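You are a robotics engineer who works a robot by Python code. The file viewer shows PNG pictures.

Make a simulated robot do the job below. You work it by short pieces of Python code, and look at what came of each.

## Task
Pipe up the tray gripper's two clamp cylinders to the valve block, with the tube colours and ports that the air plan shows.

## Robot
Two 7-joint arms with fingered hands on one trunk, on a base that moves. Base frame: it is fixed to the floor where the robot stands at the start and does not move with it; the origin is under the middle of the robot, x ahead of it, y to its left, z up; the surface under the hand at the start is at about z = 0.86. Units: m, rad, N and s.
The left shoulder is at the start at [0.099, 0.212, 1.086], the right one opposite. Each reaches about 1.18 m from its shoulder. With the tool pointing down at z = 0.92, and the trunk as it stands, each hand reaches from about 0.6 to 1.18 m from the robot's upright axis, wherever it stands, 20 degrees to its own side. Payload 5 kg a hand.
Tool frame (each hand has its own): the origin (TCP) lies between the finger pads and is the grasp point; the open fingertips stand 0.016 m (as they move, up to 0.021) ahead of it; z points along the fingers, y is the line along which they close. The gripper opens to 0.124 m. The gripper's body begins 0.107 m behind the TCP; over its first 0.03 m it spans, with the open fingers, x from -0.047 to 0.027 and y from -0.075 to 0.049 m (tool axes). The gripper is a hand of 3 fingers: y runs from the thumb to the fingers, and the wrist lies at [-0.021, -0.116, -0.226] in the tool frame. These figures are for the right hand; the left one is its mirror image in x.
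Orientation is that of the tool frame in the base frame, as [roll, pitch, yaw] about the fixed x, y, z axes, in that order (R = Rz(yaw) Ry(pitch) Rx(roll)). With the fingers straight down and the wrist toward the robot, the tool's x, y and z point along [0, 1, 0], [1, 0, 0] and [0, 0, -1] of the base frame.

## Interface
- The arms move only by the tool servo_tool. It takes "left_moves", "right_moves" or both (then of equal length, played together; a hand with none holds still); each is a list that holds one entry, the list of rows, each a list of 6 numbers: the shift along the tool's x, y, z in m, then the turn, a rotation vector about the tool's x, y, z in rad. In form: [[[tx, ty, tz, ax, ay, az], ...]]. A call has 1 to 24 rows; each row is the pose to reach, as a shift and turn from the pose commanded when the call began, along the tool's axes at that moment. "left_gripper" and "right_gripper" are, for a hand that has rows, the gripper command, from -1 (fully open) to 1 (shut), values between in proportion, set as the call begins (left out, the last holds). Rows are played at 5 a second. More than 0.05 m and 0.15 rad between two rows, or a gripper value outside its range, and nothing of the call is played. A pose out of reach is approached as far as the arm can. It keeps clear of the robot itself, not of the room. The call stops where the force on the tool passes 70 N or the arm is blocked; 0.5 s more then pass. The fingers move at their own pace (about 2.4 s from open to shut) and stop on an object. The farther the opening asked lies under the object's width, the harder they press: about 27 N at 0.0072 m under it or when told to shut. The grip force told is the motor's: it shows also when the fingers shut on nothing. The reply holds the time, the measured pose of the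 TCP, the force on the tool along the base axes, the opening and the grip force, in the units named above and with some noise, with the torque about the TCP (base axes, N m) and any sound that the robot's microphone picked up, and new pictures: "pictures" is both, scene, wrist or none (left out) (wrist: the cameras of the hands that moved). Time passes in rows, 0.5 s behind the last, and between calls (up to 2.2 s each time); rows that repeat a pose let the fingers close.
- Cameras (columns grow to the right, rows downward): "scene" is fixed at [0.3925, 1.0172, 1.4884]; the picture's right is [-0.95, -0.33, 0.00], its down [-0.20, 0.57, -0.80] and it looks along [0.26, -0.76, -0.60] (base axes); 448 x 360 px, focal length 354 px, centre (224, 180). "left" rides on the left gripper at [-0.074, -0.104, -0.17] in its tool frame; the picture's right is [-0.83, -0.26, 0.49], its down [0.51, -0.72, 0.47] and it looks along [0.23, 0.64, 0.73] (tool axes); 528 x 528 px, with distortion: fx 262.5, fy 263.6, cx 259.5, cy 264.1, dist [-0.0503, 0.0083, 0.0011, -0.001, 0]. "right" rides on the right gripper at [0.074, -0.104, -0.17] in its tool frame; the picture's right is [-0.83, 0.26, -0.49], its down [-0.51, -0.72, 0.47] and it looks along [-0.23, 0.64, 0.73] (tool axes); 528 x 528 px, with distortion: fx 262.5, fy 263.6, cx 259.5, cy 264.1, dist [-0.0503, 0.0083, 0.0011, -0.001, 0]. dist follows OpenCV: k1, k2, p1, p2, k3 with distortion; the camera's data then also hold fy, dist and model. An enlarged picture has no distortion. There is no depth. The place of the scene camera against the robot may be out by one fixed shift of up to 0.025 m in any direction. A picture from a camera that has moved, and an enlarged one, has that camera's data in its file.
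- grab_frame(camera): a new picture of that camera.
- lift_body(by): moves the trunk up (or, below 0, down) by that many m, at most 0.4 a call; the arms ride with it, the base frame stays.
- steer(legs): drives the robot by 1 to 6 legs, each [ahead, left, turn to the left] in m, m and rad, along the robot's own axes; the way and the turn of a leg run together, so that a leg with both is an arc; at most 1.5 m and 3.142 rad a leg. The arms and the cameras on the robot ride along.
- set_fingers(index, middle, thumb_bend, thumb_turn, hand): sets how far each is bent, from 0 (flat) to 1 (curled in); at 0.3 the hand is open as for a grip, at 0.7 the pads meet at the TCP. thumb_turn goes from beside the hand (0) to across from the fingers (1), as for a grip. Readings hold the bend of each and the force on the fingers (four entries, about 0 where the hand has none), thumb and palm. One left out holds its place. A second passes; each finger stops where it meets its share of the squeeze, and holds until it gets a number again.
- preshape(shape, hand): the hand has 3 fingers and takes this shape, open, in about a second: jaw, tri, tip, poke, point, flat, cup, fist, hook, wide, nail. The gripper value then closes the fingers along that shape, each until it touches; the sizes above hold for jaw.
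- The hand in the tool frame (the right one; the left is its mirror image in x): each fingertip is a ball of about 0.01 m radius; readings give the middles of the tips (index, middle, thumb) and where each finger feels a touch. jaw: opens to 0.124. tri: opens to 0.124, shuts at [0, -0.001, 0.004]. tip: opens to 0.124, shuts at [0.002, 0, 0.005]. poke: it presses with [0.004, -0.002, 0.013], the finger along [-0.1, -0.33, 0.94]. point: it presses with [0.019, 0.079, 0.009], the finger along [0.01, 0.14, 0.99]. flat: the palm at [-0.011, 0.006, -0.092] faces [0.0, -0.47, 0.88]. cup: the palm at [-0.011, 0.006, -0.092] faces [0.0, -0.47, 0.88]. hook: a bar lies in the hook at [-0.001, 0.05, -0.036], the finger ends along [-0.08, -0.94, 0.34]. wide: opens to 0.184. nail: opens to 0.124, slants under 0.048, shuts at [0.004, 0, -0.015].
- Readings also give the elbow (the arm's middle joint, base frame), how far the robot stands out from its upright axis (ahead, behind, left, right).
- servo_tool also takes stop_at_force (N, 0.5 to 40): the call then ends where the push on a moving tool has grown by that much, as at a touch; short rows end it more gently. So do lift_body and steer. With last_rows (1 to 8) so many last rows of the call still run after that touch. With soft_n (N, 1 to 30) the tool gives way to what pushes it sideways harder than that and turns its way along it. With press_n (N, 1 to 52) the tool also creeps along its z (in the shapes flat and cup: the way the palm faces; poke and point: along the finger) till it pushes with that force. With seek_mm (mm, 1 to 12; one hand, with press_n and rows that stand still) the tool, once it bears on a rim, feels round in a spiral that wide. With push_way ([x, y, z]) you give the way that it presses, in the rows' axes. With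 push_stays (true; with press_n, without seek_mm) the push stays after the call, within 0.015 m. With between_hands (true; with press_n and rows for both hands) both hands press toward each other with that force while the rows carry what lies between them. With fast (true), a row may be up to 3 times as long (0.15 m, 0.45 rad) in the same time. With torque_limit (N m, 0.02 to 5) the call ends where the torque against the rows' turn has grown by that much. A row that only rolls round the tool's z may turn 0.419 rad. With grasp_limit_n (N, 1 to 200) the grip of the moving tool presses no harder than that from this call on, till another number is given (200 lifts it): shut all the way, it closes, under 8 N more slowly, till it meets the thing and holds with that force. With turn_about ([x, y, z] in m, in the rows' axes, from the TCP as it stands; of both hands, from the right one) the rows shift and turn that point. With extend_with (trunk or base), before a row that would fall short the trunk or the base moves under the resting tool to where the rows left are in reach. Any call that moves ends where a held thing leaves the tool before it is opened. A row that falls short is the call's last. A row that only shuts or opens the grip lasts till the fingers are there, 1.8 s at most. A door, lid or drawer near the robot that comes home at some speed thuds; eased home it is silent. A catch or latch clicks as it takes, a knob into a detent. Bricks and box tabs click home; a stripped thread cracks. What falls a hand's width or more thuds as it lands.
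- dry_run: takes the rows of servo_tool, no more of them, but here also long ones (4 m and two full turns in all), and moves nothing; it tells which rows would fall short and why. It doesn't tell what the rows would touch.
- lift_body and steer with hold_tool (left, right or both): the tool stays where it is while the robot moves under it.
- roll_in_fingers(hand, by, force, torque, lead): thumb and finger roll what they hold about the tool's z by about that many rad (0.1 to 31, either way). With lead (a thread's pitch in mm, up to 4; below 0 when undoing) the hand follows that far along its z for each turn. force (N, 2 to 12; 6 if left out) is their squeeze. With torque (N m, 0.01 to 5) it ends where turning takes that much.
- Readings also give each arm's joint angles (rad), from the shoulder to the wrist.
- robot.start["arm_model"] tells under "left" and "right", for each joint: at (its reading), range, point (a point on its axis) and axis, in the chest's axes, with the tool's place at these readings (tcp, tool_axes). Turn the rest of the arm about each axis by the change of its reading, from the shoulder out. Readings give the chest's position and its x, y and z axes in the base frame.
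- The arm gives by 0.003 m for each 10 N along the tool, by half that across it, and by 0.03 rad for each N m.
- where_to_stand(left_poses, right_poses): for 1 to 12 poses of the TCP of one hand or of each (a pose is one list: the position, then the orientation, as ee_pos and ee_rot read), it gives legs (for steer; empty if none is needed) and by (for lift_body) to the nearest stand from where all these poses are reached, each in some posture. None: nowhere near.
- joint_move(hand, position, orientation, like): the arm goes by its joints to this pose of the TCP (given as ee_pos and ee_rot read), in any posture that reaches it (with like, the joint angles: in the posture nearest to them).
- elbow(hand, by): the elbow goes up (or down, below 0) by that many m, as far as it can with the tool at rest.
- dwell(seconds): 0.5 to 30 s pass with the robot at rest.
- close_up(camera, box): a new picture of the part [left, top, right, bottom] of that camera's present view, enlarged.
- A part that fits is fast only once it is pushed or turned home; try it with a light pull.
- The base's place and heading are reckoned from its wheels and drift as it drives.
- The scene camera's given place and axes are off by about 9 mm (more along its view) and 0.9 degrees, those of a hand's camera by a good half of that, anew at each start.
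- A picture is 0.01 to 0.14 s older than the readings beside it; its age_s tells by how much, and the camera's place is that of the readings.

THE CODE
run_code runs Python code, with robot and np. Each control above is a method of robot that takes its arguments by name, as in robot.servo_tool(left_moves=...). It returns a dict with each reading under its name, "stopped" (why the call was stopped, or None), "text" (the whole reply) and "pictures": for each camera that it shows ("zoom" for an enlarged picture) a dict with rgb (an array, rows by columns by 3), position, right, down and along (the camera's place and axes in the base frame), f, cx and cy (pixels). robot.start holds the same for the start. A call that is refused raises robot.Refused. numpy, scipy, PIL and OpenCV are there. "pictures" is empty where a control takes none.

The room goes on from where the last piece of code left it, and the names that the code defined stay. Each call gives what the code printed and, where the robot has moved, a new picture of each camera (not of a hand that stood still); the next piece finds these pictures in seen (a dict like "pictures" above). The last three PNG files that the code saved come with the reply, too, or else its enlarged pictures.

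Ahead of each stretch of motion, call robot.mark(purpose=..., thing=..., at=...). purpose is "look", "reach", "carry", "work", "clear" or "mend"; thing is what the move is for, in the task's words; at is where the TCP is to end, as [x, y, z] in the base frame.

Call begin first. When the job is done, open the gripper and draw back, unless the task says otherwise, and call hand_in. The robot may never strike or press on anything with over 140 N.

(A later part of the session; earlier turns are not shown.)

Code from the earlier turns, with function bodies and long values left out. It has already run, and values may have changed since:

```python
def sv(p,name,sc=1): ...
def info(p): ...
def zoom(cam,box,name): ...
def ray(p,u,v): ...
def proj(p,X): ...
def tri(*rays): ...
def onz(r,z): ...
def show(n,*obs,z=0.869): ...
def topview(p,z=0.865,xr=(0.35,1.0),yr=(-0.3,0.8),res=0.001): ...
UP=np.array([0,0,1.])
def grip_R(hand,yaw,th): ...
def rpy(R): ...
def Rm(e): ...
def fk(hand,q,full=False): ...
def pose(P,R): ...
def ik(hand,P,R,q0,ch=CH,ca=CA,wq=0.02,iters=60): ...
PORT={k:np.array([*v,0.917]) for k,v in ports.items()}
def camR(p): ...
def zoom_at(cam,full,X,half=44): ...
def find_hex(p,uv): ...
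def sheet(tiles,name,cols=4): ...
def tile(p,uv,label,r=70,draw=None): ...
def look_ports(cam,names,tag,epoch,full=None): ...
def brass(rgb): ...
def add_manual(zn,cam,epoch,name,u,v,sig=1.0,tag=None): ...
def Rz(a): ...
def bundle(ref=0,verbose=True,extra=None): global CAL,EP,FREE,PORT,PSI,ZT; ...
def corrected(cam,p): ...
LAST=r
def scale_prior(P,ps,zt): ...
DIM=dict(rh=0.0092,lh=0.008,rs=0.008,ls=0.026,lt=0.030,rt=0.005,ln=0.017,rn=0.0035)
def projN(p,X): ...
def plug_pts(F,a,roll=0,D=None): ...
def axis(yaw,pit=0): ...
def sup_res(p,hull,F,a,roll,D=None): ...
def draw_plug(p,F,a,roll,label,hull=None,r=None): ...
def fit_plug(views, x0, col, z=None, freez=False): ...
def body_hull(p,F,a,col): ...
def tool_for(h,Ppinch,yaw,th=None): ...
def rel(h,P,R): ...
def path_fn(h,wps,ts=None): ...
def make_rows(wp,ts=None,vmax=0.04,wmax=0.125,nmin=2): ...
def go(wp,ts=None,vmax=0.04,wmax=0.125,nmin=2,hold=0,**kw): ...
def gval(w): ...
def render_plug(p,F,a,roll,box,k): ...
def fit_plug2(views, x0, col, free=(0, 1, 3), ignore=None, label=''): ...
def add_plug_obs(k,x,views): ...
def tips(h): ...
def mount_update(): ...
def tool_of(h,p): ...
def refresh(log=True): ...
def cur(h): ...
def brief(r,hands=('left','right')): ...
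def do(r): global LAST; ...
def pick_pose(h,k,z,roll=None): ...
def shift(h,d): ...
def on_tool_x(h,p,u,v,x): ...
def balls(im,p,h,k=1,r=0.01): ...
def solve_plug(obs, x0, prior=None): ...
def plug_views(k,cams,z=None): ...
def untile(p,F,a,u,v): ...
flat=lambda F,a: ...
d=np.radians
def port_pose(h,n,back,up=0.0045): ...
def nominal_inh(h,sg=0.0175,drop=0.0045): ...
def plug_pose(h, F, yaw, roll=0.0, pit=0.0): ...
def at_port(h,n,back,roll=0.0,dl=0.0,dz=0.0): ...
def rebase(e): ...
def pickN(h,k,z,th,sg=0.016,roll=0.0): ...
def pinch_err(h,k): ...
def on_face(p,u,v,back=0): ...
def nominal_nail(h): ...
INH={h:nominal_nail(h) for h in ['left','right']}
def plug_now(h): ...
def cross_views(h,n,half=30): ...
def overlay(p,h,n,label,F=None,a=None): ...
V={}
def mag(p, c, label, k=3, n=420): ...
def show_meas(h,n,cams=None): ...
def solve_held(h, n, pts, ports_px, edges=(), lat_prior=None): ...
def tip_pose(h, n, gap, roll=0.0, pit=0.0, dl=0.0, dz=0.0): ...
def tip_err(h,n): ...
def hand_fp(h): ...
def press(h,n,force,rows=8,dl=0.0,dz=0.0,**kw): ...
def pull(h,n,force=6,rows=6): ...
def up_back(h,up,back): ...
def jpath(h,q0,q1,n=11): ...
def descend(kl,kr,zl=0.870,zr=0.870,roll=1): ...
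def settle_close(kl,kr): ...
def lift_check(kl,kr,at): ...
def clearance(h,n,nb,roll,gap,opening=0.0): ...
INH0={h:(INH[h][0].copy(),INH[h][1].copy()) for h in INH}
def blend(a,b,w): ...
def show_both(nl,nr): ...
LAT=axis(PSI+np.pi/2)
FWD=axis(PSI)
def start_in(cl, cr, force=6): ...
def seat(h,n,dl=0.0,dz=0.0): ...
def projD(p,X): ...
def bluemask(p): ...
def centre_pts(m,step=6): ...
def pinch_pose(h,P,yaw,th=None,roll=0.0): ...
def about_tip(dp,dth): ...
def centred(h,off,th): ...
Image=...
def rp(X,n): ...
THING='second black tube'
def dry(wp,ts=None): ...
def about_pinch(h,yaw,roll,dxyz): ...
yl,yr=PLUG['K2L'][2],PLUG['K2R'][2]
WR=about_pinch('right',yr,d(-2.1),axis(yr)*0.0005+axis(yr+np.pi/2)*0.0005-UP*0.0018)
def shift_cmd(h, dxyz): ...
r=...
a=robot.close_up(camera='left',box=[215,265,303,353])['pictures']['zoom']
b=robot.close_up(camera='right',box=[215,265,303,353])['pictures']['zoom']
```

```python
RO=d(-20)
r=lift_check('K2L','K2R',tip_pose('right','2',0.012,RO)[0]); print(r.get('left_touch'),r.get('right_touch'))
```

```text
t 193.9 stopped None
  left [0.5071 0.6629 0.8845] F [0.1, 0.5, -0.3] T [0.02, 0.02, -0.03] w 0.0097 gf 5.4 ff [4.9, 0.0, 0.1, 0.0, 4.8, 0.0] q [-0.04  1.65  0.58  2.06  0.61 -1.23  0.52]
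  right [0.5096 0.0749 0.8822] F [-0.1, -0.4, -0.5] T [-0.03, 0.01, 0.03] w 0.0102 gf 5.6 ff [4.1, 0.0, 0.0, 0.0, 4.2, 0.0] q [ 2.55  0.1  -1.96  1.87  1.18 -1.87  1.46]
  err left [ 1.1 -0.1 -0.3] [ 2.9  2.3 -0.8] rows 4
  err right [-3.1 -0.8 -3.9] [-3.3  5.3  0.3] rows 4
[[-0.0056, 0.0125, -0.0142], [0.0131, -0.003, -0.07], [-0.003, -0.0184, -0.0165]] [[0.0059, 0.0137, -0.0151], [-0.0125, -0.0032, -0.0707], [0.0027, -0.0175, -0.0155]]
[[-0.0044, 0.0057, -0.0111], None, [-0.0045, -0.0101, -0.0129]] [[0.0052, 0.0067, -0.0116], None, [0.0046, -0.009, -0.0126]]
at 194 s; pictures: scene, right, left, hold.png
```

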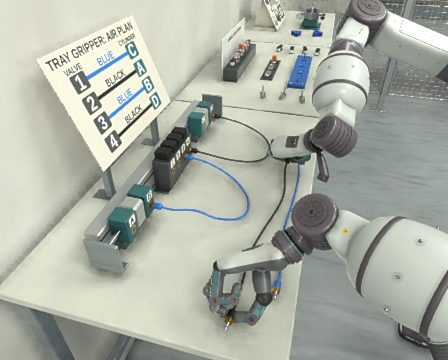

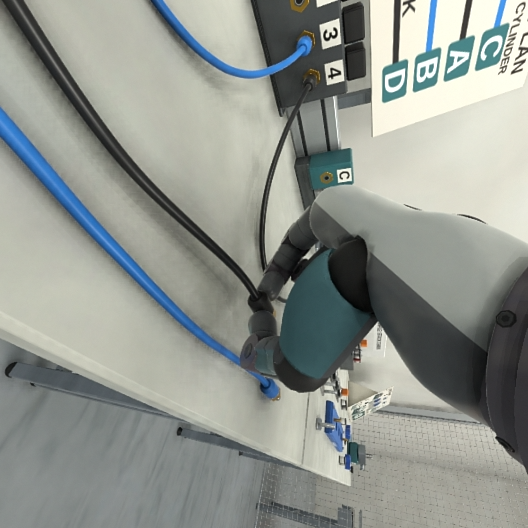

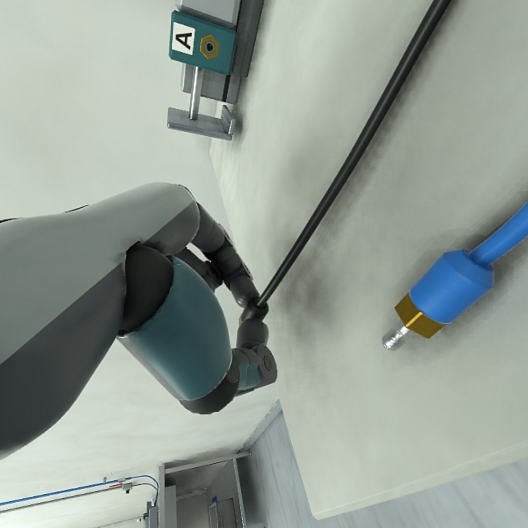

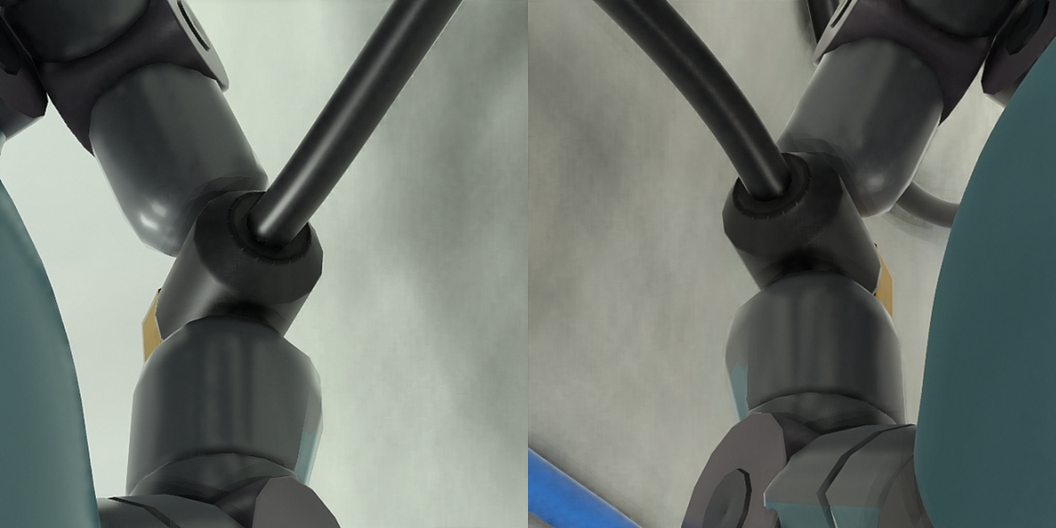

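```python
def carry_path(nl,nr,rl,rr,gap,zc=0.965,us=(0.25,0.5,0.75),pit=d(0.5),back=0.03):
    FL0,aL=plug_now('left'); FR0,aR=plug_now('right'); yl0,yr0=d(aL[0]),d(aR[0])
    FL1=PORT[nl]-FWD*(gap+DIM['ln']); FR1=PORT[nr]-FWD*(gap+DIM['ln'])
    W={'left':[],'right':[]}; c0=(FL0+FR0)/2; c1=(FL1+FR1)/2
    d0=FL0-FR0; d1=FL1-FR1; h0=np.arctan2(d0[1],d0[0]); h1=np.arctan2(d1[1],d1[0]); L=0.54
    def chord(ph): return L*np.sinc(ph/np.pi)+2*0.029*np.cos(ph)
    def sag(ph): return L/2*(1-np.cos(ph))/max(ph,1e-6)+0.029*np.sin(ph)
    ph1=np.pi/2
    for u in us:
        ph=u*ph1; ch_=chord(ph)+(np.linalg.norm(d0[:2])-chord(0))*(1-u)+(np.linalg.norm(d1[:2])-chord(ph1))*u**2-0.006*np.sin(np.pi*u)
        w=0.6*sag(ph)/sag(ph1)+0.4*u; c=c0+(c1-c0)*np.array([w,u,0]); hd=h0+(h1-h0)*u
        z=FL0[2]+(zc-FL0[2])*min(1,np.sin(min(u/0.5,1)*np.pi/2)) if u<=0.5 else zc+(PORT[nl][2]-zc)*((u-0.5)/0.5)**2
        e=axis(hd)*ch_/2; FL=np.r_[(c+e)[:2],z]; FR=np.r_[(c-e)[:2],z]
        W['left'].append(plug_pose('left',FL,yl0+(PSI-yl0)*u,rl*u**1.5,pit)); W['right'].append(plug_pose('right',FR,yr0+(PSI-yr0)*u,rr*u**1.5,pit))
        print(u,np.round(FL,3),np.round(FR,3),round(ch_,3))
    W['left'].append(tip_pose('left',nl,gap,rl,pit)); W['right'].append(tip_pose('right',nr,gap,rr,pit))
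    return W
print(plug_now('left'),plug_now('right'))
Wc=carry_path('A','2',0.0,RO,0.014,us=(0.22,0.48,0.76))
rows=dry(Wc,[0.24,0.49,0.75,1.0])
print(clearance('right','2','3',RO,-0.018),clearance('right','2','3',RO,0.014))
```

```text
(array([0.5051, 0.6675, 0.8891]), array([90.8042,  3.9579])) (array([0.5074, 0.0698, 0.8861]), array([-89.8385,   4.1221]))
0.22 [0.566 0.662 0.937] [0.576 0.085 0.937] 0.577
0.48 [0.634 0.636 0.965] [0.651 0.124 0.965] 0.512
0.76 [0.701 0.587 0.951] [0.721 0.186 0.951] 0.401
{'left_moves': 20, 'right_moves': 20} every row is in reach
left fingertips at the last pose, as now bent (base frame): [[0.731, 0.518, 0.917], [0.711, 0.532, 0.973], [0.731, 0.549, 0.92]]
right fingertips at the last pose, as now bent (base frame): [[0.749, 0.268, 0.913], [0.728, 0.271, 0.97], [0.752, 0.239, 0.926]]
{'thumb': 8.6, 'thumb2': 12.5, 'thhub': 8.7} {'thumb': 13.1, 'thhub': 12.9}
at 194 s; pictures: scene
```

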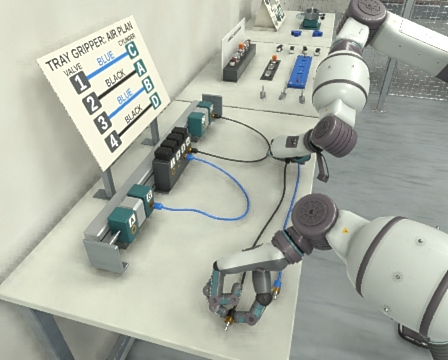

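```python
def add_final(W,nl,nr,rl,rr,gap,pit=d(0.5)):
    W={h:list(w) for h,w in W.items()}
    for h,n,ro,s in [('left',nl,rl,1),('right',nr,rr,-1)]:
        F=PORT[n]-FWD*(gap+DIM['ln']+0.014)+LAT*s*0.012+UP*0.024
        W[h][-2]=(W[h][-2][0]+UP*0.008,W[h][-2][1])
        W[h].insert(-1,plug_pose(h,F,PSI+s*d(4),ro*0.93,pit))
    return W
Wc2=add_final(Wc,'A','2',0.0,RO,0.014); TS=[0.21,0.43,0.66,0.86,1.0]
rows=dry(Wc2,TS)
r=go(Wc2,ts=TS,grasp_limit_n=20)
print(r.get('left_touch'),r.get('right_touch'))
show_both('A','2')
```

```text
{'left_moves': 23, 'right_moves': 23} every row is in reach
left fingertips at the last pose, as now bent (base frame): [[0.731, 0.518, 0.917], [0.711, 0.532, 0.973], [0.731, 0.549, 0.92]]
right fingertips at the last pose, as now bent (base frame): [[0.749, 0.268, 0.913], [0.728, 0.271, 0.97], [0.752, 0.239, 0.926]]
t 199.5 stopped None
  left [0.7427 0.5318 0.9085] F [-0.7, 0.0, -0.5] T [-0.01, 0.0, 0.01] w 0.0084 gf 9.1 ff [8.9, 0.1, 0.0, 0.1, 8.9, 0.0] q [-0.6   2.06  1.08  1.23  2.54 -0.85 -1.98]
  right [0.7605 0.2532 0.9097] F [0.1, 0.4, -0.2] T [-0.02, 0.0, 0.01] w 0.0092 gf 8.9 ff [8.5, 0.0, 0.1, 0.0, 8.5, 0.1] q [ 2.4   0.05 -1.79  1.16  1.5  -0.87 -0.74]
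  err left [-1.6  2.  -1.1] [-1.9  1.5  3.3] rows 23
  err right [-1.7  0.6 -0. ] [6.5 0.8 2.7] rows 23
[[-0.0021, 0.0067, -0.0091], None, [-0.0008, -0.0108, -0.0085]] [[0.002, 0.0066, -0.009], None, [0.0003, -0.0102, -0.0105]]
at 200 s; pictures: scene, right, left, x.png
```

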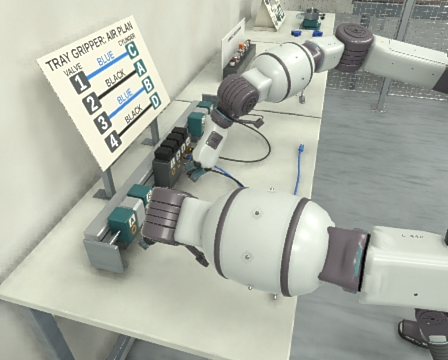

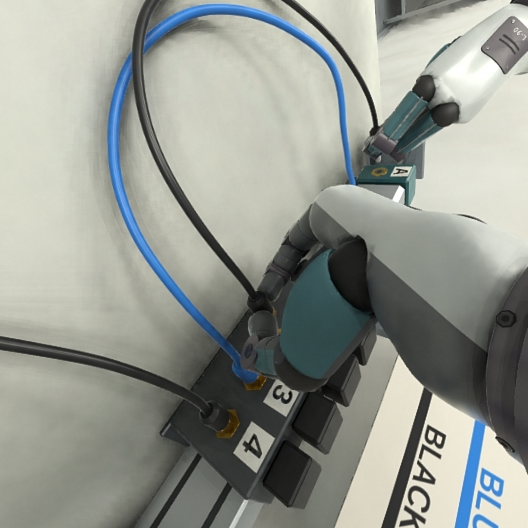

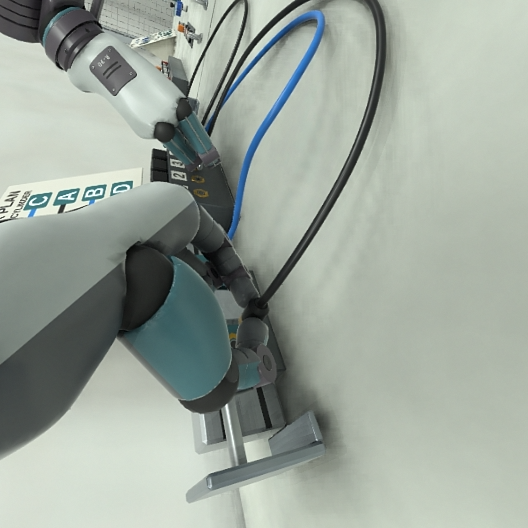

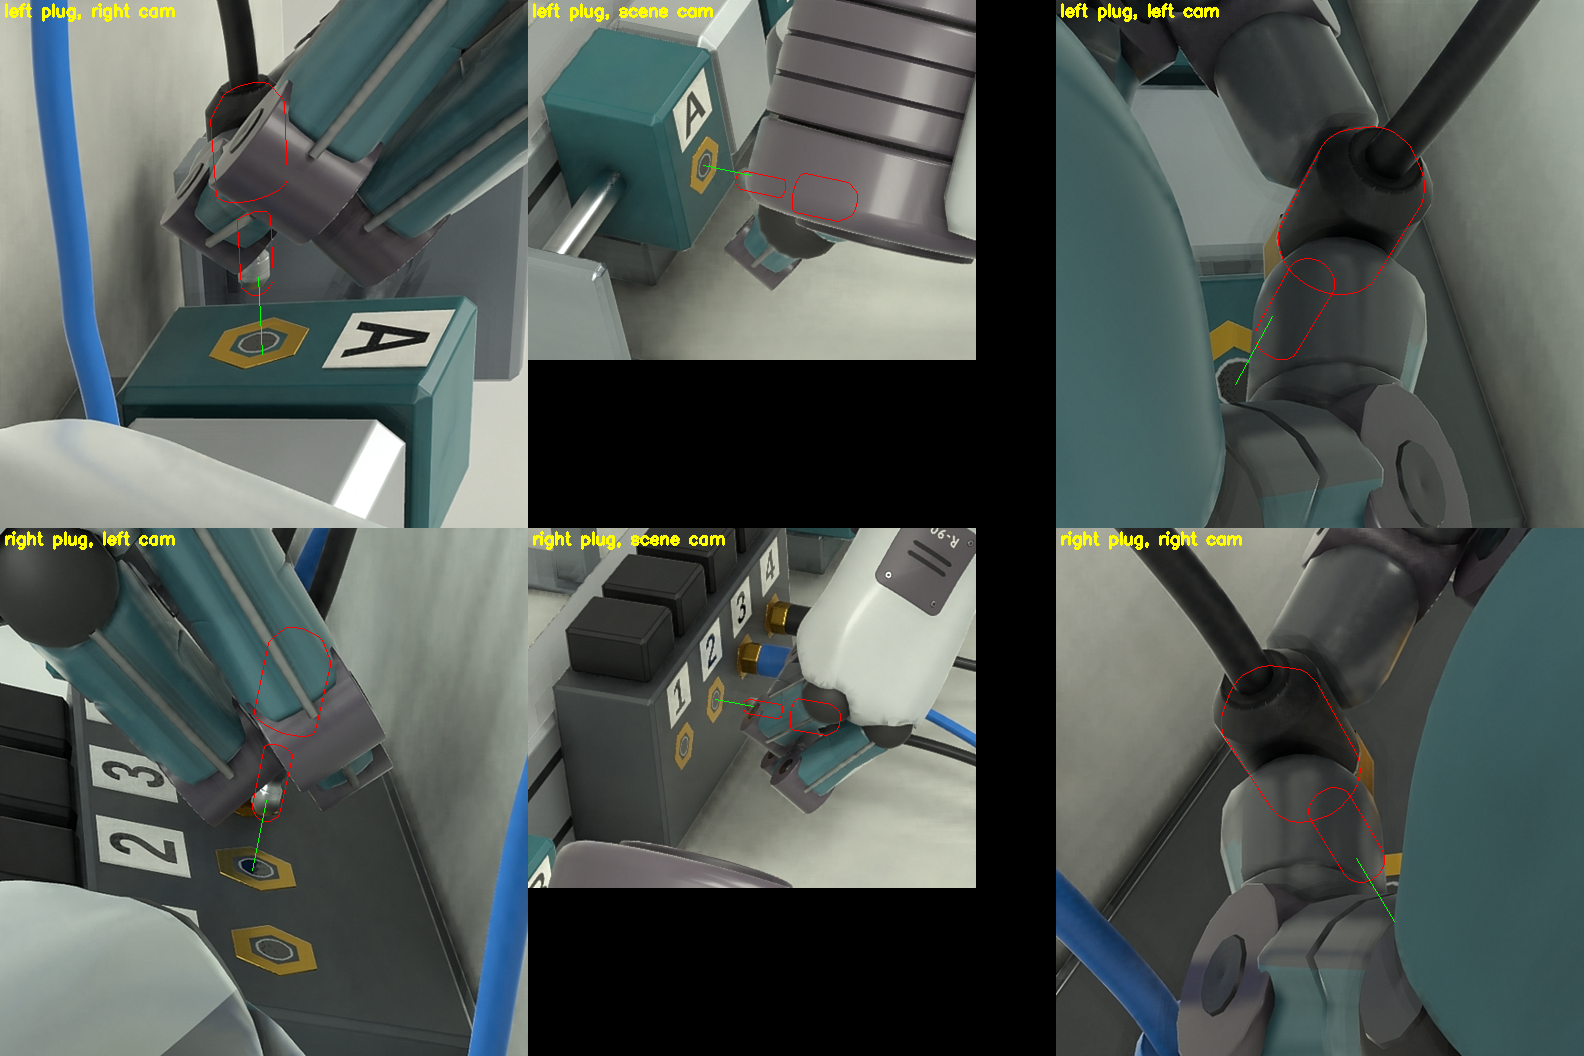

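```python
show_meas('right','2'); show_meas('left','A')
print(LAST['left_fingertips'],LAST['right_fingertips'])
```

```text
[[-0.0045, 0.0127, -0.0138], [0.0126, -0.0024, -0.0707], [-0.003, -0.0184, -0.0165]] [[0.0062, 0.0144, -0.014], [-0.0129, -0.0023, -0.0704], [0.002, -0.0174, -0.0163]]
at 200 s; pictures: m_right.png, m_left.png
```

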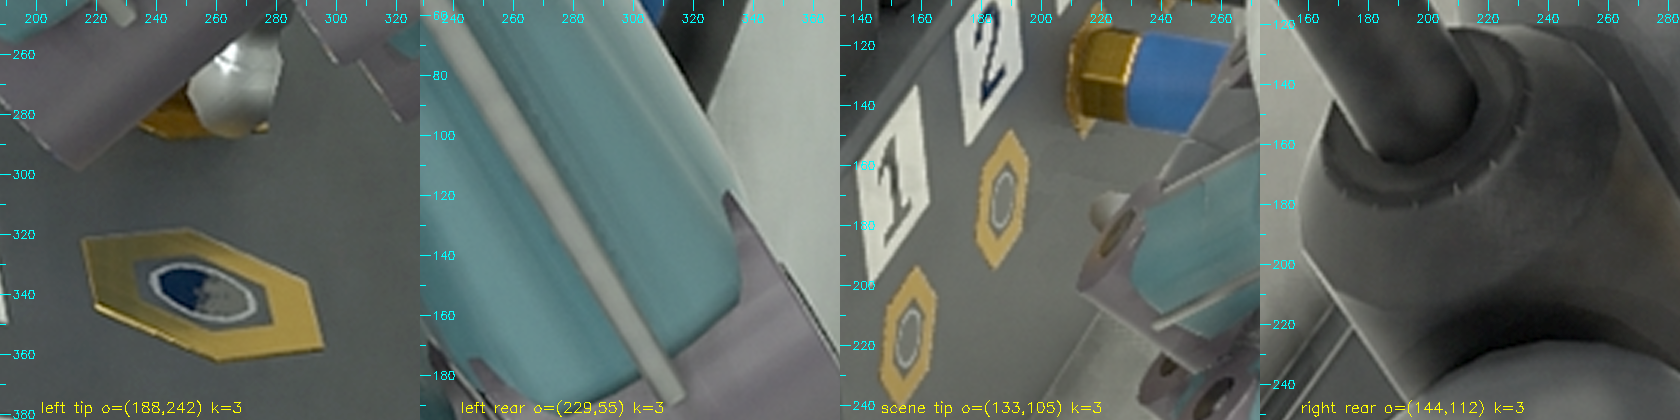

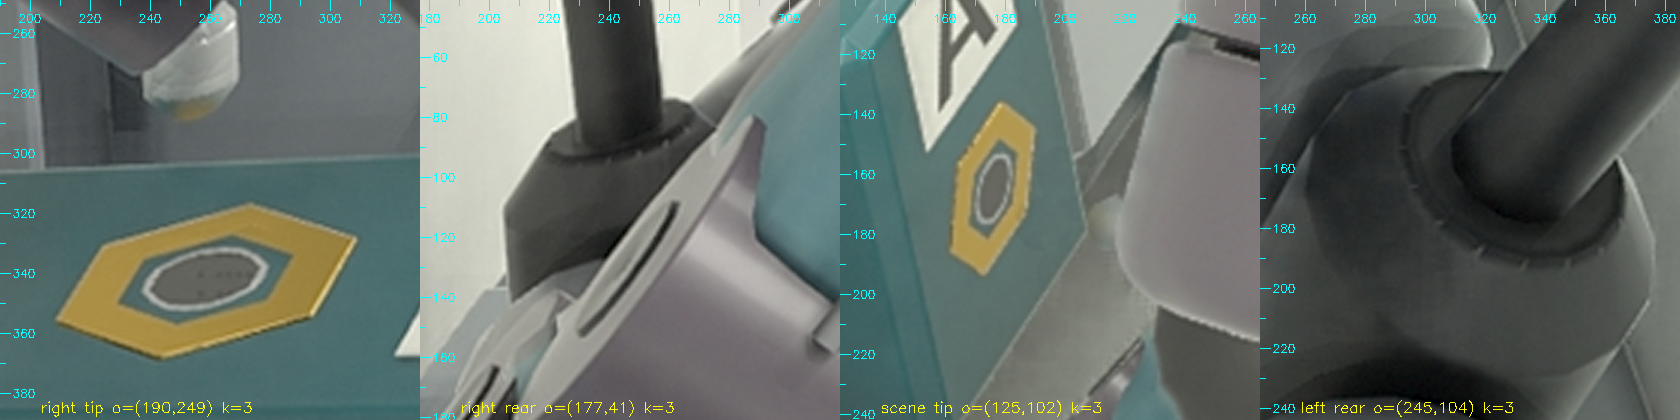

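```python
ir=solve_held('right','2',[('left',0.0145,266,272),('scene',0.0145,222.3,175),('right',-0.029,201.3,151.3)],{'left':(255.7,339),'scene':(187,171.7)},edges=[('right',158,195.3),('right',184,235.3),('right',262.3,145.3)])
il=solve_held('left','A',[('right',0.0145,253.7,273.7),('right',-0.029,244.3,85.3),('scene',0.0145,213.7,177.3),('left',-0.029,330.3,160)],{'right':(258.3,342.3),'scene':(176,165)},edges=[('right',205.3,121),('left',375,200.7),('left',355,234),('left',261.7,145.7),('left',246.7,177.3)])
tip_err('right','2'); tip_err('left','A')
```

```text
shift left [ 3.9 -2.7]
 shift scene [0.5 0.4]
right tip rel port: along -14.7 lat -1.6 up 0.9 mm; yaw err -5.5 pitch 5.2 [-0.02  0.21  0.34 -0.01 -0.07  0.2   0.06 -0.03 -0.02 -0.2   0.17  0.67
  0.27  0.74]
 in hand [-0.0069 -0.0023  0.0016] [-0.8126 -0.1021  0.5739] tips s [np.float64(-21.3), np.float64(-16.0)]
 shift right [ -3.8 -11.2]
 shift scene [0.6 0.2]
left tip rel port: along -14.0 lat 1.5 up -0.5 mm; yaw err -1.1 pitch 1.6 [ 0.23 -0.26 -0.64  0.41  0.83  0.23 -0.72  0.67  0.07 -0.01  0.01 -0.05
  0.04  0.31  0.45  0.78  0.86  0.48]
 in hand [ 0.0078 -0.0015  0.0003] [0.8007 0.0112 0.5989] tips s [np.float64(-18.2), np.float64(-18.9)]
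  tip right 2 along -15.6 lat 0.8 up -0.0 yaw 0.2 pitch 0.5 fingers [0.0062, 0.0144, -0.014] [0.002, -0.0174, -0.0163]
  tip left A along -15.4 lat 2.2 up -1.2 yaw 0.2 pitch 0.4 fingers [-0.0045, 0.0127, -0.0138] [-0.003, -0.0184, -0.0165]
at 200 s; pictures: x_right.png, x_left.png
```

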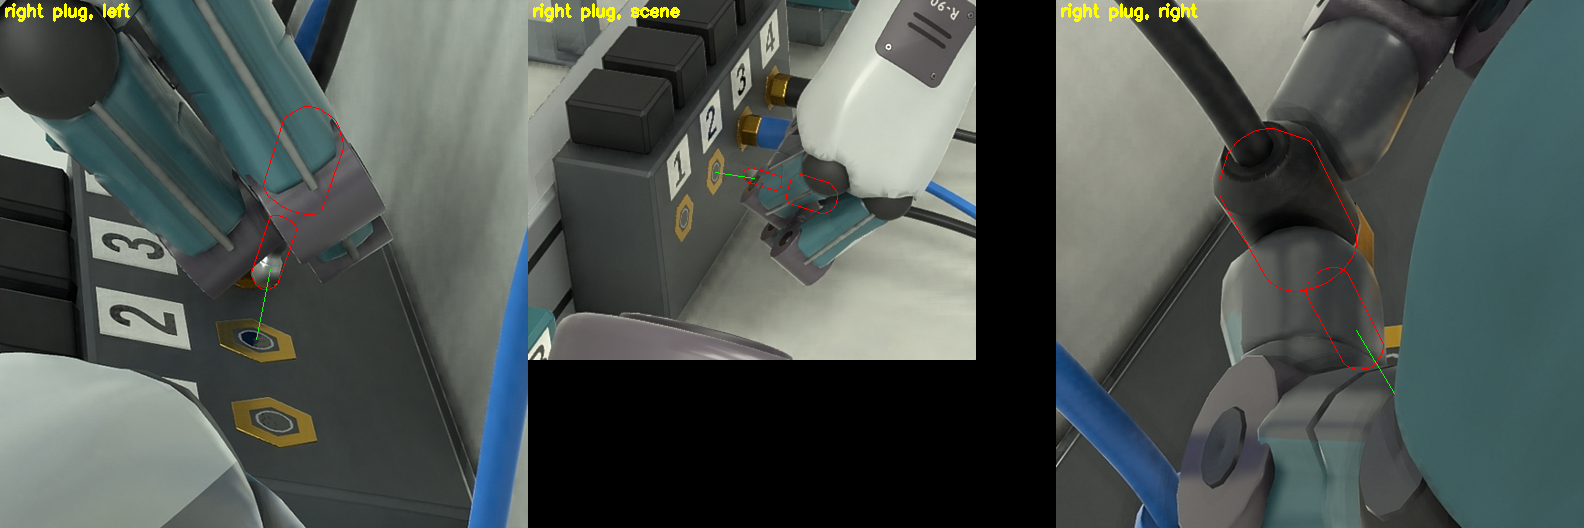

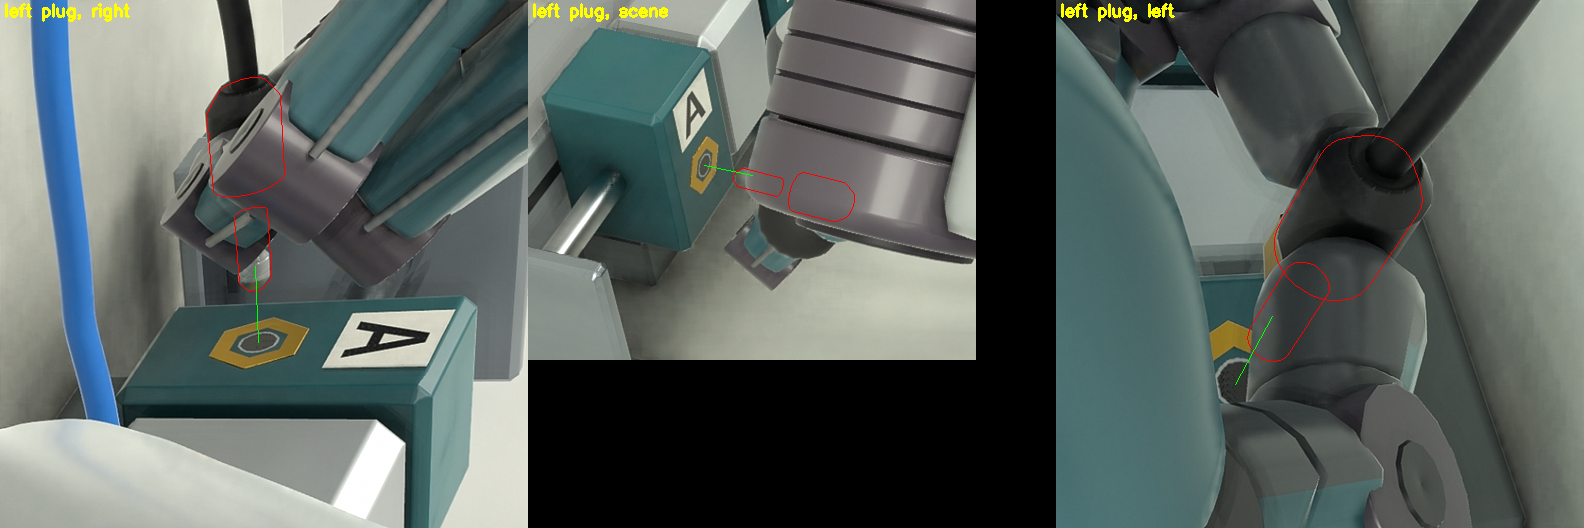

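```python
def latp(h,w=2.0):
    P,R=cur(h); T=np.array(LAST[h+'_fingertips'])[[0,2]]; M=T.mean(0); n=(T[0]-T[1]); 
    def f(F,a):
        Ft=R.T@(F-P); at=R.T@a; Q=Ft+at*((M-Ft)@at); nn=n-at*(n@at); nn/=np.linalg.norm(nn)
        return [w*1000*((Q-M)@nn)]
    return f
def lowness(h,I):
    T=np.array(LAST[h+'_fingertips'])[[0,2]]; M=T.mean(0); F,a=I; Q=F+a*((M-F)@a); n=T[0]-T[1]; dn=np.cross(n,a); dn/=np.linalg.norm(dn); dn*=np.sign(dn[2]); print(' low in pinch %.1f mm, pinch s %.1f'%((Q-M)@dn*1000,(M-F)@a*1000))
old=np.asarray(Image.open('hold.png'))
ir2=solve_held('right','2',[('left',0.0145,266,272),('scene',0.0145,222.3,175),('right',-0.029,201.3,151.3)],{'left':(255.7,339),'scene':(187,171.7)},edges=[('right',158,195.3),('right',184,235.3),('right',262.3,145.3)],lat_prior=latp('right'))
lowness('right',ir); lowness('right',ir2); lowness('left',il); lowness('right',INH0['right']); lowness('left',INH0['left'])
a=robot.close_up(camera='left',box=[215,265,303,353])['pictures']['zoom']; b=robot.close_up(camera='right',box=[215,265,303,353])['pictures']['zoom']
Image.fromarray(np.vstack([old[:,:,:3],np.hstack([np.asarray(a['rgb']).astype(np.uint8),np.asarray(b['rgb']).astype(np.uint8)])])).save('cmp.png')
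```

```text
shift left [ 3.9 -2.7]
 shift scene [0.5 0.4]
right tip rel port: along -15.7 lat -0.1 up 1.5 mm; yaw err -1.6 pitch 3.0 [-0.34 -0.25  0.79  0.29  0.28  1.31 -0.   -0.02  0.04 -0.06  0.09  0.34
  0.32  0.71  0.64]
 in hand [-0.0068 -0.0024 -0.    ] [-0.8086 -0.0254  0.5878] tips s [np.float64(-19.2), np.float64(-16.3)]
 low in pinch 7.1 mm, pinch s -18.7
 low in pinch 5.8 mm, pinch s -17.7
 low in pinch 5.3 mm, pinch s -18.5
 low in pinch 5.9 mm, pinch s -17.9
 low in pinch 5.2 mm, pinch s -17.2
at 200 s; pictures: x_right.png, cmp.png
```

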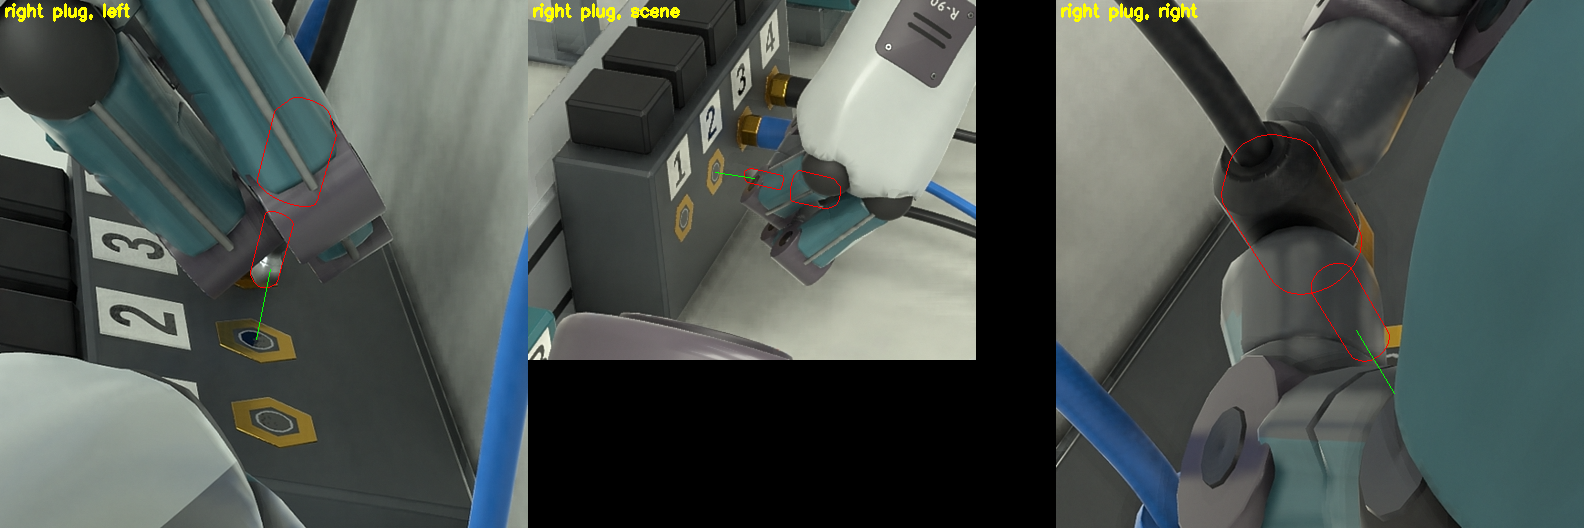

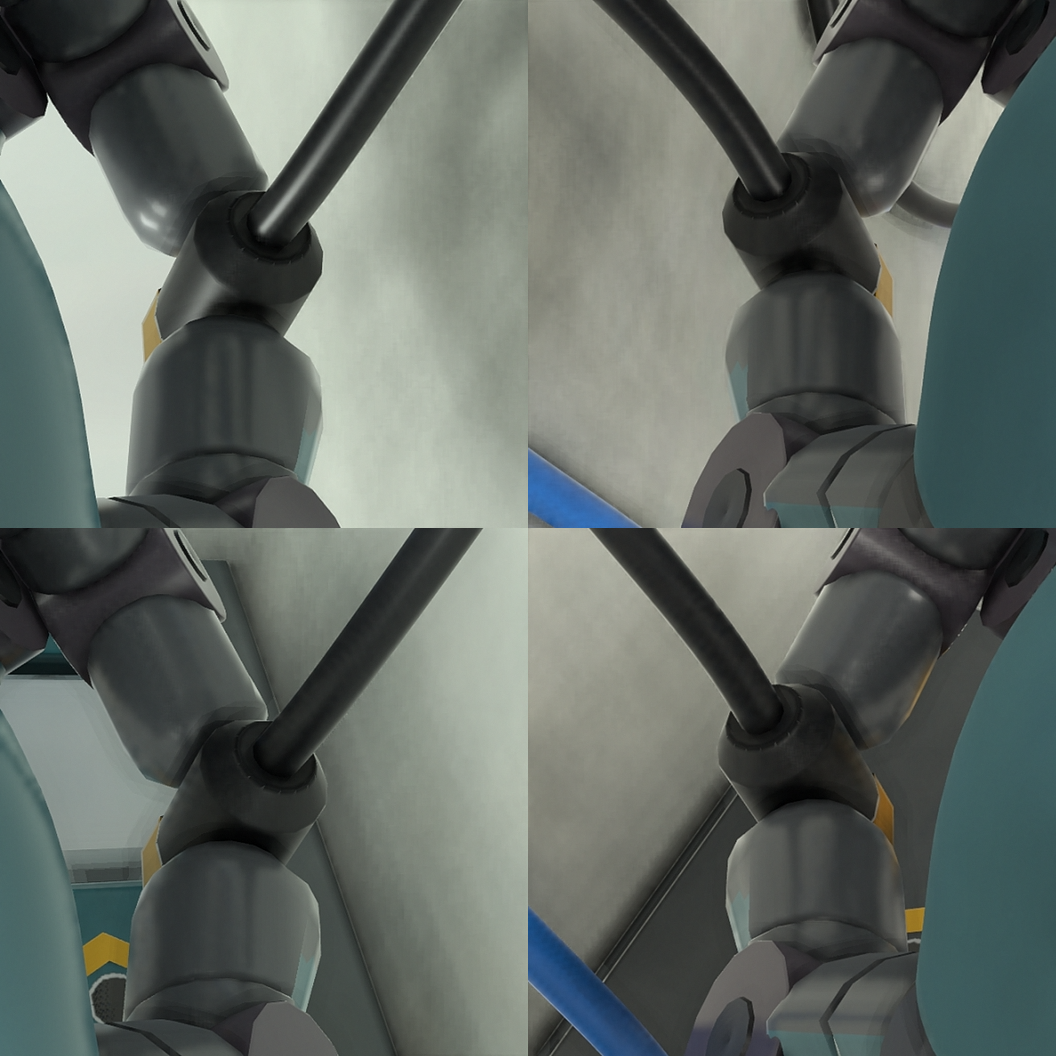

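```python
INH['right']=blend(ir,ir2,0.55); INH['left']=blend(il,INH0['left'],0.3)
tip_err('right','2'); tip_err('left','A')
robot.mark(purpose='carry',thing=THING+' (plugs to ports 2 and A)',at=[float(v) for v in tip_pose('right','2',0.003,RO)[0]])
r=go({'left':[tip_pose('left','A',0.003,0.0,d(0.5))],'right':[tip_pose('right','2',0.003,RO,d(0.5))]},vmax=0.004,nmin=4)
tip_err('right','2'); tip_err('left','A')
show_meas('right','2'); show_meas('left','A')
```

```text
tip right 2 along -15.2 lat -0.8 up 1.2 yaw -3.4 pitch 4.0 fingers [0.0062, 0.0144, -0.014] [0.002, -0.0174, -0.0163]
  tip left A along -14.4 lat 1.7 up -0.7 yaw -0.7 pitch 1.2 fingers [-0.0045, 0.0127, -0.0138] [-0.003, -0.0184, -0.0165]
t 200.8 stopped None
  left [0.7532 0.5278 0.9116] F [-0.4, -0.4, 0.2] T [0.02, 0.0, -0.01] w 0.0084 gf 9.0 ff [8.8, 0.1, 0.0, 0.0, 9.0, 0.0] q [-0.61  2.09  1.08  1.2   2.54 -0.86 -1.97]
  right [0.7731 0.2531 0.9118] F [0.0, -1.8, -1.2] T [-0.02, -0.02, -0.02] w 0.0092 gf 8.8 ff [8.5, 0.1, 0.1, 0.0, 8.3, 0.0] q [ 2.37  0.03 -1.73  1.05  1.62 -0.93 -0.94]
  err left [-1.1 -2.6  2.1] [ 4.  -0.8 -4.7] rows 4
  err right [ 0.7 -0.2  1.8] [-3.4  0.3  4.6] rows 4
  tip right 2 along -2.3 lat -0.1 up 1.8 yaw 0.3 pitch 0.5 fingers [0.0062, 0.0144, -0.014] [0.002, -0.0174, -0.0163]
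  tip left A along -4.2 lat -2.7 up 2.2 yaw -0.3 pitch 0.6 fingers [-0.0045, 0.0127, -0.0138] [-0.003, -0.0184, -0.0165]
at 201 s; pictures: scene, right, left, m_right.png, m_left.png
```

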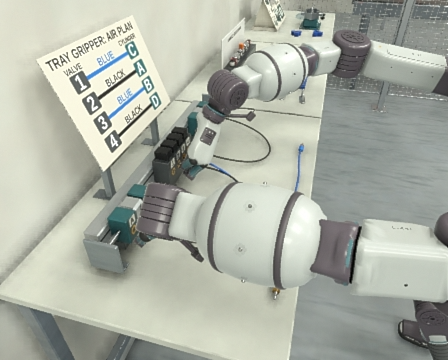

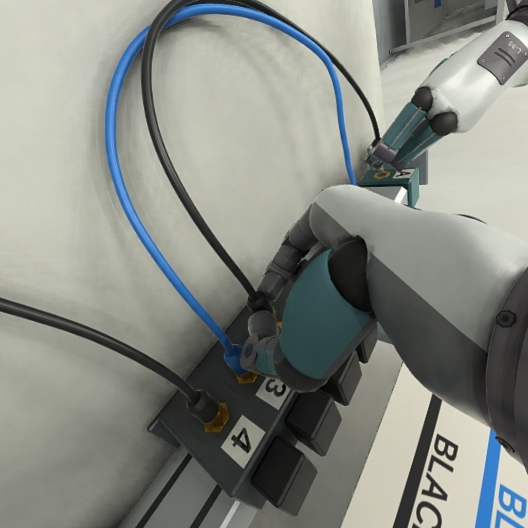

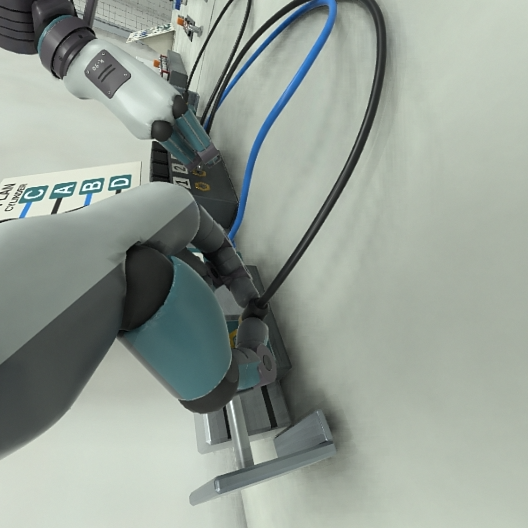

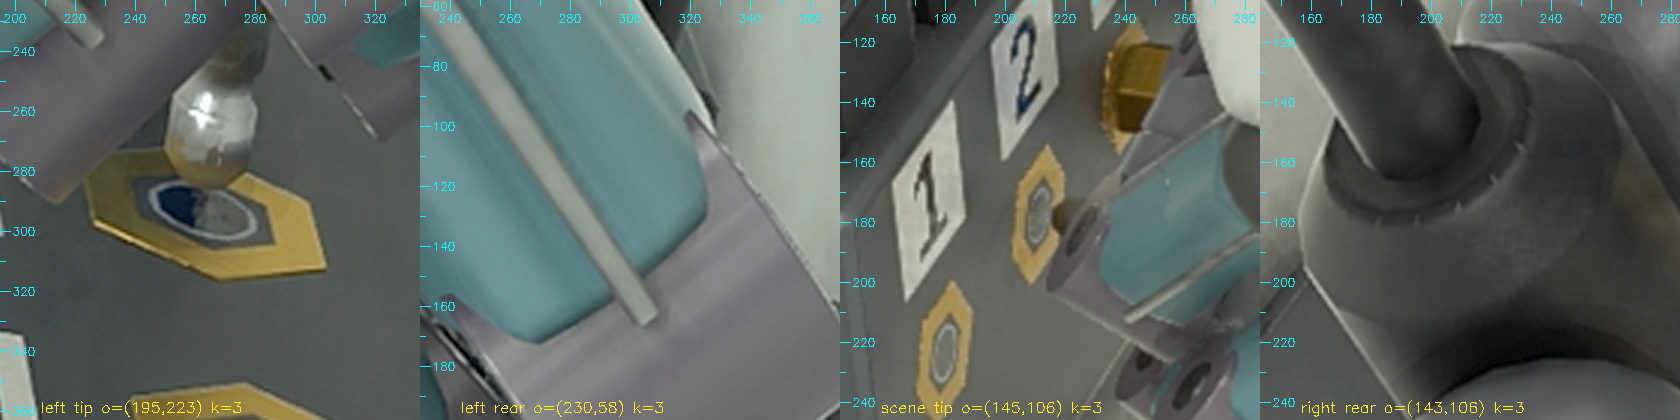

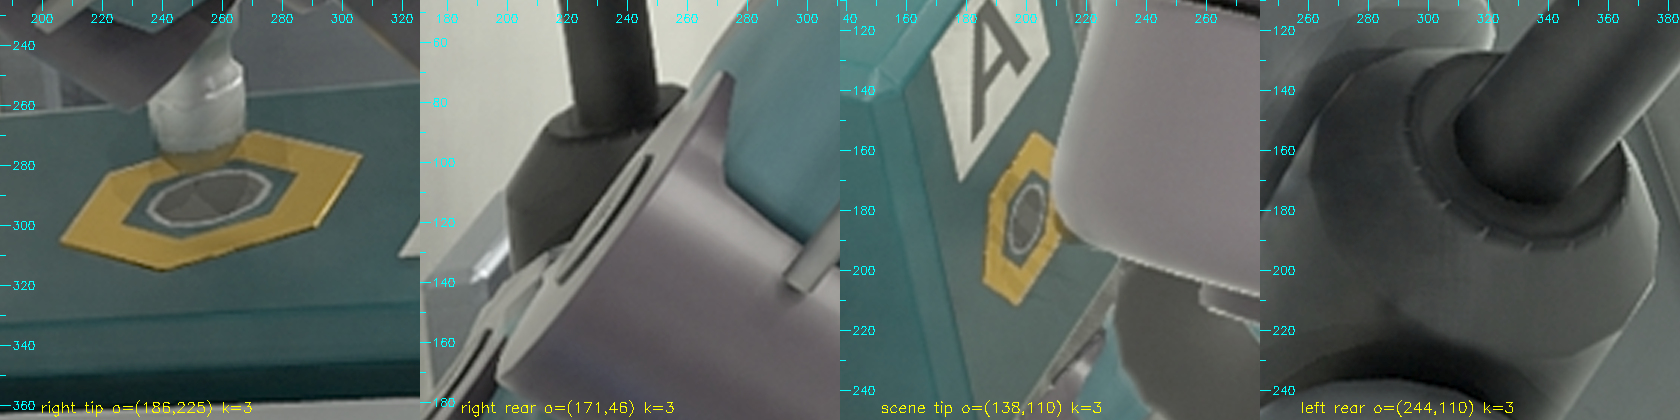

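```python
ir=solve_held('right','2',[('left',0.0145,265,270.7),('scene',0.0145,222.3,178.3),('right',-0.029,199.7,150.7)],{'left':(262.7,293.3),'scene':(211.3,177.7)},edges=[('right',156.7,194.3),('right',183,234.3),('right',261.3,144.3)])
def tri_tip(h,n,obs):
    # obs: cam -> (tip px, port px); tip ball centre relative to the port, from image differences only
    A=[];b=[]
    for c,(t,pp) in obs.items():
        p=V[h][c]; u0=projN(p,PORT[n]); J=np.stack([(projN(p,PORT[n]+e*0.002)-u0)/2 for e in (FWD,LAT,UP)],1); sc=np.linalg.norm(J,2)
        A.append(J/sc); b.append((np.array(t)-np.array(pp))/sc)
    A=np.vstack(A); b=np.concatenate(b); x=np.linalg.lstsq(A,b,rcond=None)[0]; print(h,'tip: along %.1f lat %.1f up %.1f'%(x[0]+3.5,x[1],x[2]),'res',np.round(A@x-b,2),'sd per 0.2mm',np.round(0.2*np.sqrt(np.diag(np.linalg.inv(A.T@A))),2)); return x
tri_tip('right','2',{'left':((265,270.7),(262.7,293.3)),'scene':((222.3,178.3),(211.3,177.7))})
tri_tip('left','A',{'right':((252,266.3),(255.3,291)),'scene':((216.3,184),(200,182.7))})
il=solve_held('left','A',[('right',0.0145,252,266.3),('right',-0.029,237.7,84.7),('scene',0.0145,216.3,184),('left',-0.029,330,160)],{'right':(255.3,291),'scene':(200,182.7)},edges=[('right',199.7,116),('left',375.7,201.7),('left',354,235),('left',262.3,146)])
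```

```text
shift left [-4.3 -8.2]
 shift scene [0.8 0.4]
right tip rel port: along -2.4 lat -0.3 up 0.6 mm; yaw err -0.7 pitch 0.3 [-0.01  0.16  0.26 -0.03 -0.04  0.16 -0.    0.01 -0.05 -0.03 -0.01  0.64
  0.25  0.75]
 in hand [-0.0062 -0.0019  0.0015] [-0.8047 -0.0749  0.589 ] tips s [np.float64(-20.3), np.float64(-15.9)]
right tip: along -2.4 lat -0.3 up 0.6 res [-0.03  0.24  0.23 -0.04] sd per 0.2mm [0.32 0.62 0.32]
left tip: along -3.2 lat -0.7 up 0.2 res [0.16 0.2  0.16 0.16] sd per 0.2mm [0.17 0.21 0.18]
 shift right [  0.7 -13. ]
 shift scene [ 0.6 -0.1]
left tip rel port: along -3.8 lat -0.8 up 0.2 mm; yaw err 2.6 pitch -1.0 [ 0.15 -0.34 -0.23  0.83  0.79  0.11 -0.31  0.22  0.02  0.05 -0.07  0.1
 -0.05  0.59  0.48  0.15  1.09]
 in hand [ 0.0069 -0.0026  0.0015] [ 0.7795 -0.0456  0.6248] tips s [np.float64(-19.1), np.float64(-18.2)]
at 201 s; pictures: x_right.png, x_left.png
```

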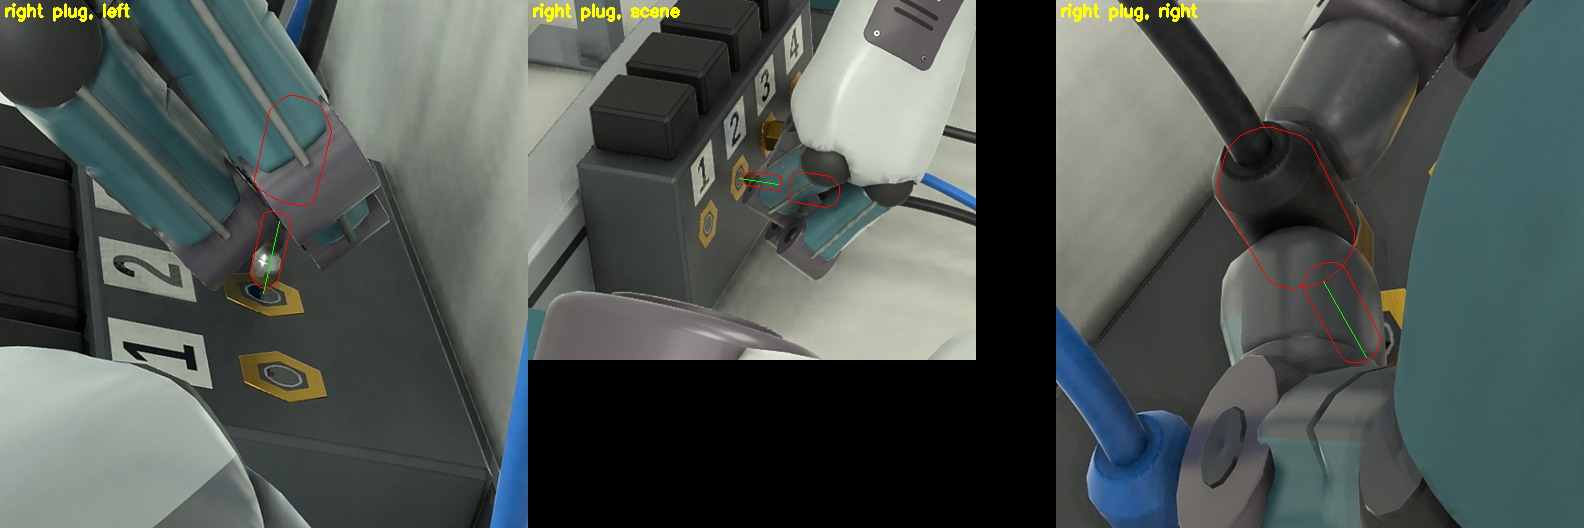

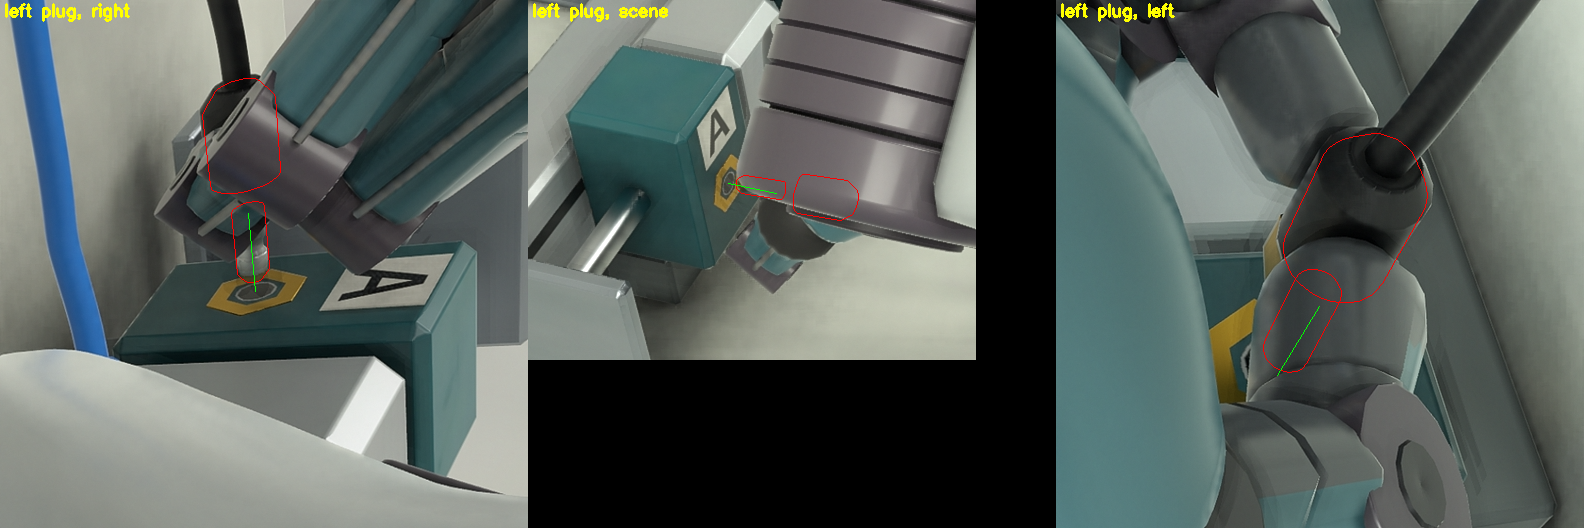

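```python
robot.mark(purpose='work',thing='black tube plug into port 2',at=[float(v) for v in cur('right')[0]+FWD*0.020])
def enter(h,c,depth=7.0,force=6,lim=13):
    side=(LAT*c[1]+UP*c[2])/1000
    W={h:[shift(h,side+FWD*max(0,c[0]-1.2)/1000),shift(h,side+FWD*(c[0]+depth)/1000)]}
    r=go(W,ts=[0.3,1.0],vmax=0.0022,stop_at_force=force,grasp_limit_n=lim); hand_fp(h)
    print(r[h+'_fingertips'],r[h+'_grip_width'],r.get(h+'_touch')); return r
r=enter('right',(2.4,0.3,-0.8))
tip_err('right','2'); show_meas('right','2')
```

```text
t 202.7 stopped None
  left [0.7532 0.5282 0.9115] F [-0.2, -0.4, -0.4] T [-0.04, -0.04, 0.06] w 0.0084 gf 9.5 ff [8.9, 0.0, 0.1, 0.0, 8.9, 0.1] q [-0.61  2.09  1.08  1.2   2.54 -0.86 -1.97]
  right [0.782  0.2548 0.9102] F [-0.9, -0.1, -0.7] T [0.01, -0.01, -0.04] w 0.0101 gf 5.6 ff [5.2, 0.0, 0.0, 0.0, 5.8, 0.1] q [ 2.36  0.01 -1.72  1.    1.62 -0.94 -0.97]
  err right [-0.4  0.7 -0.7] [-1.2 -1.1 -1.4] rows 7
  F along -0.9 lat -0.0 up -0.7
[[0.0067, 0.0144, -0.0153], [-0.0129, -0.0023, -0.0704], [0.0028, -0.0177, -0.0163]] 0.0101 [[0.0031, 0.0066, -0.0099], None, [0.0006, -0.0104, -0.0095]]
  tip right 2 along 6.7 lat 0.9 up 0.3 yaw 0.2 pitch 0.5 fingers [0.0067, 0.0144, -0.0153] [0.0028, -0.0177, -0.0163]
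at 203 s; pictures: scene, right, m_right.png
```

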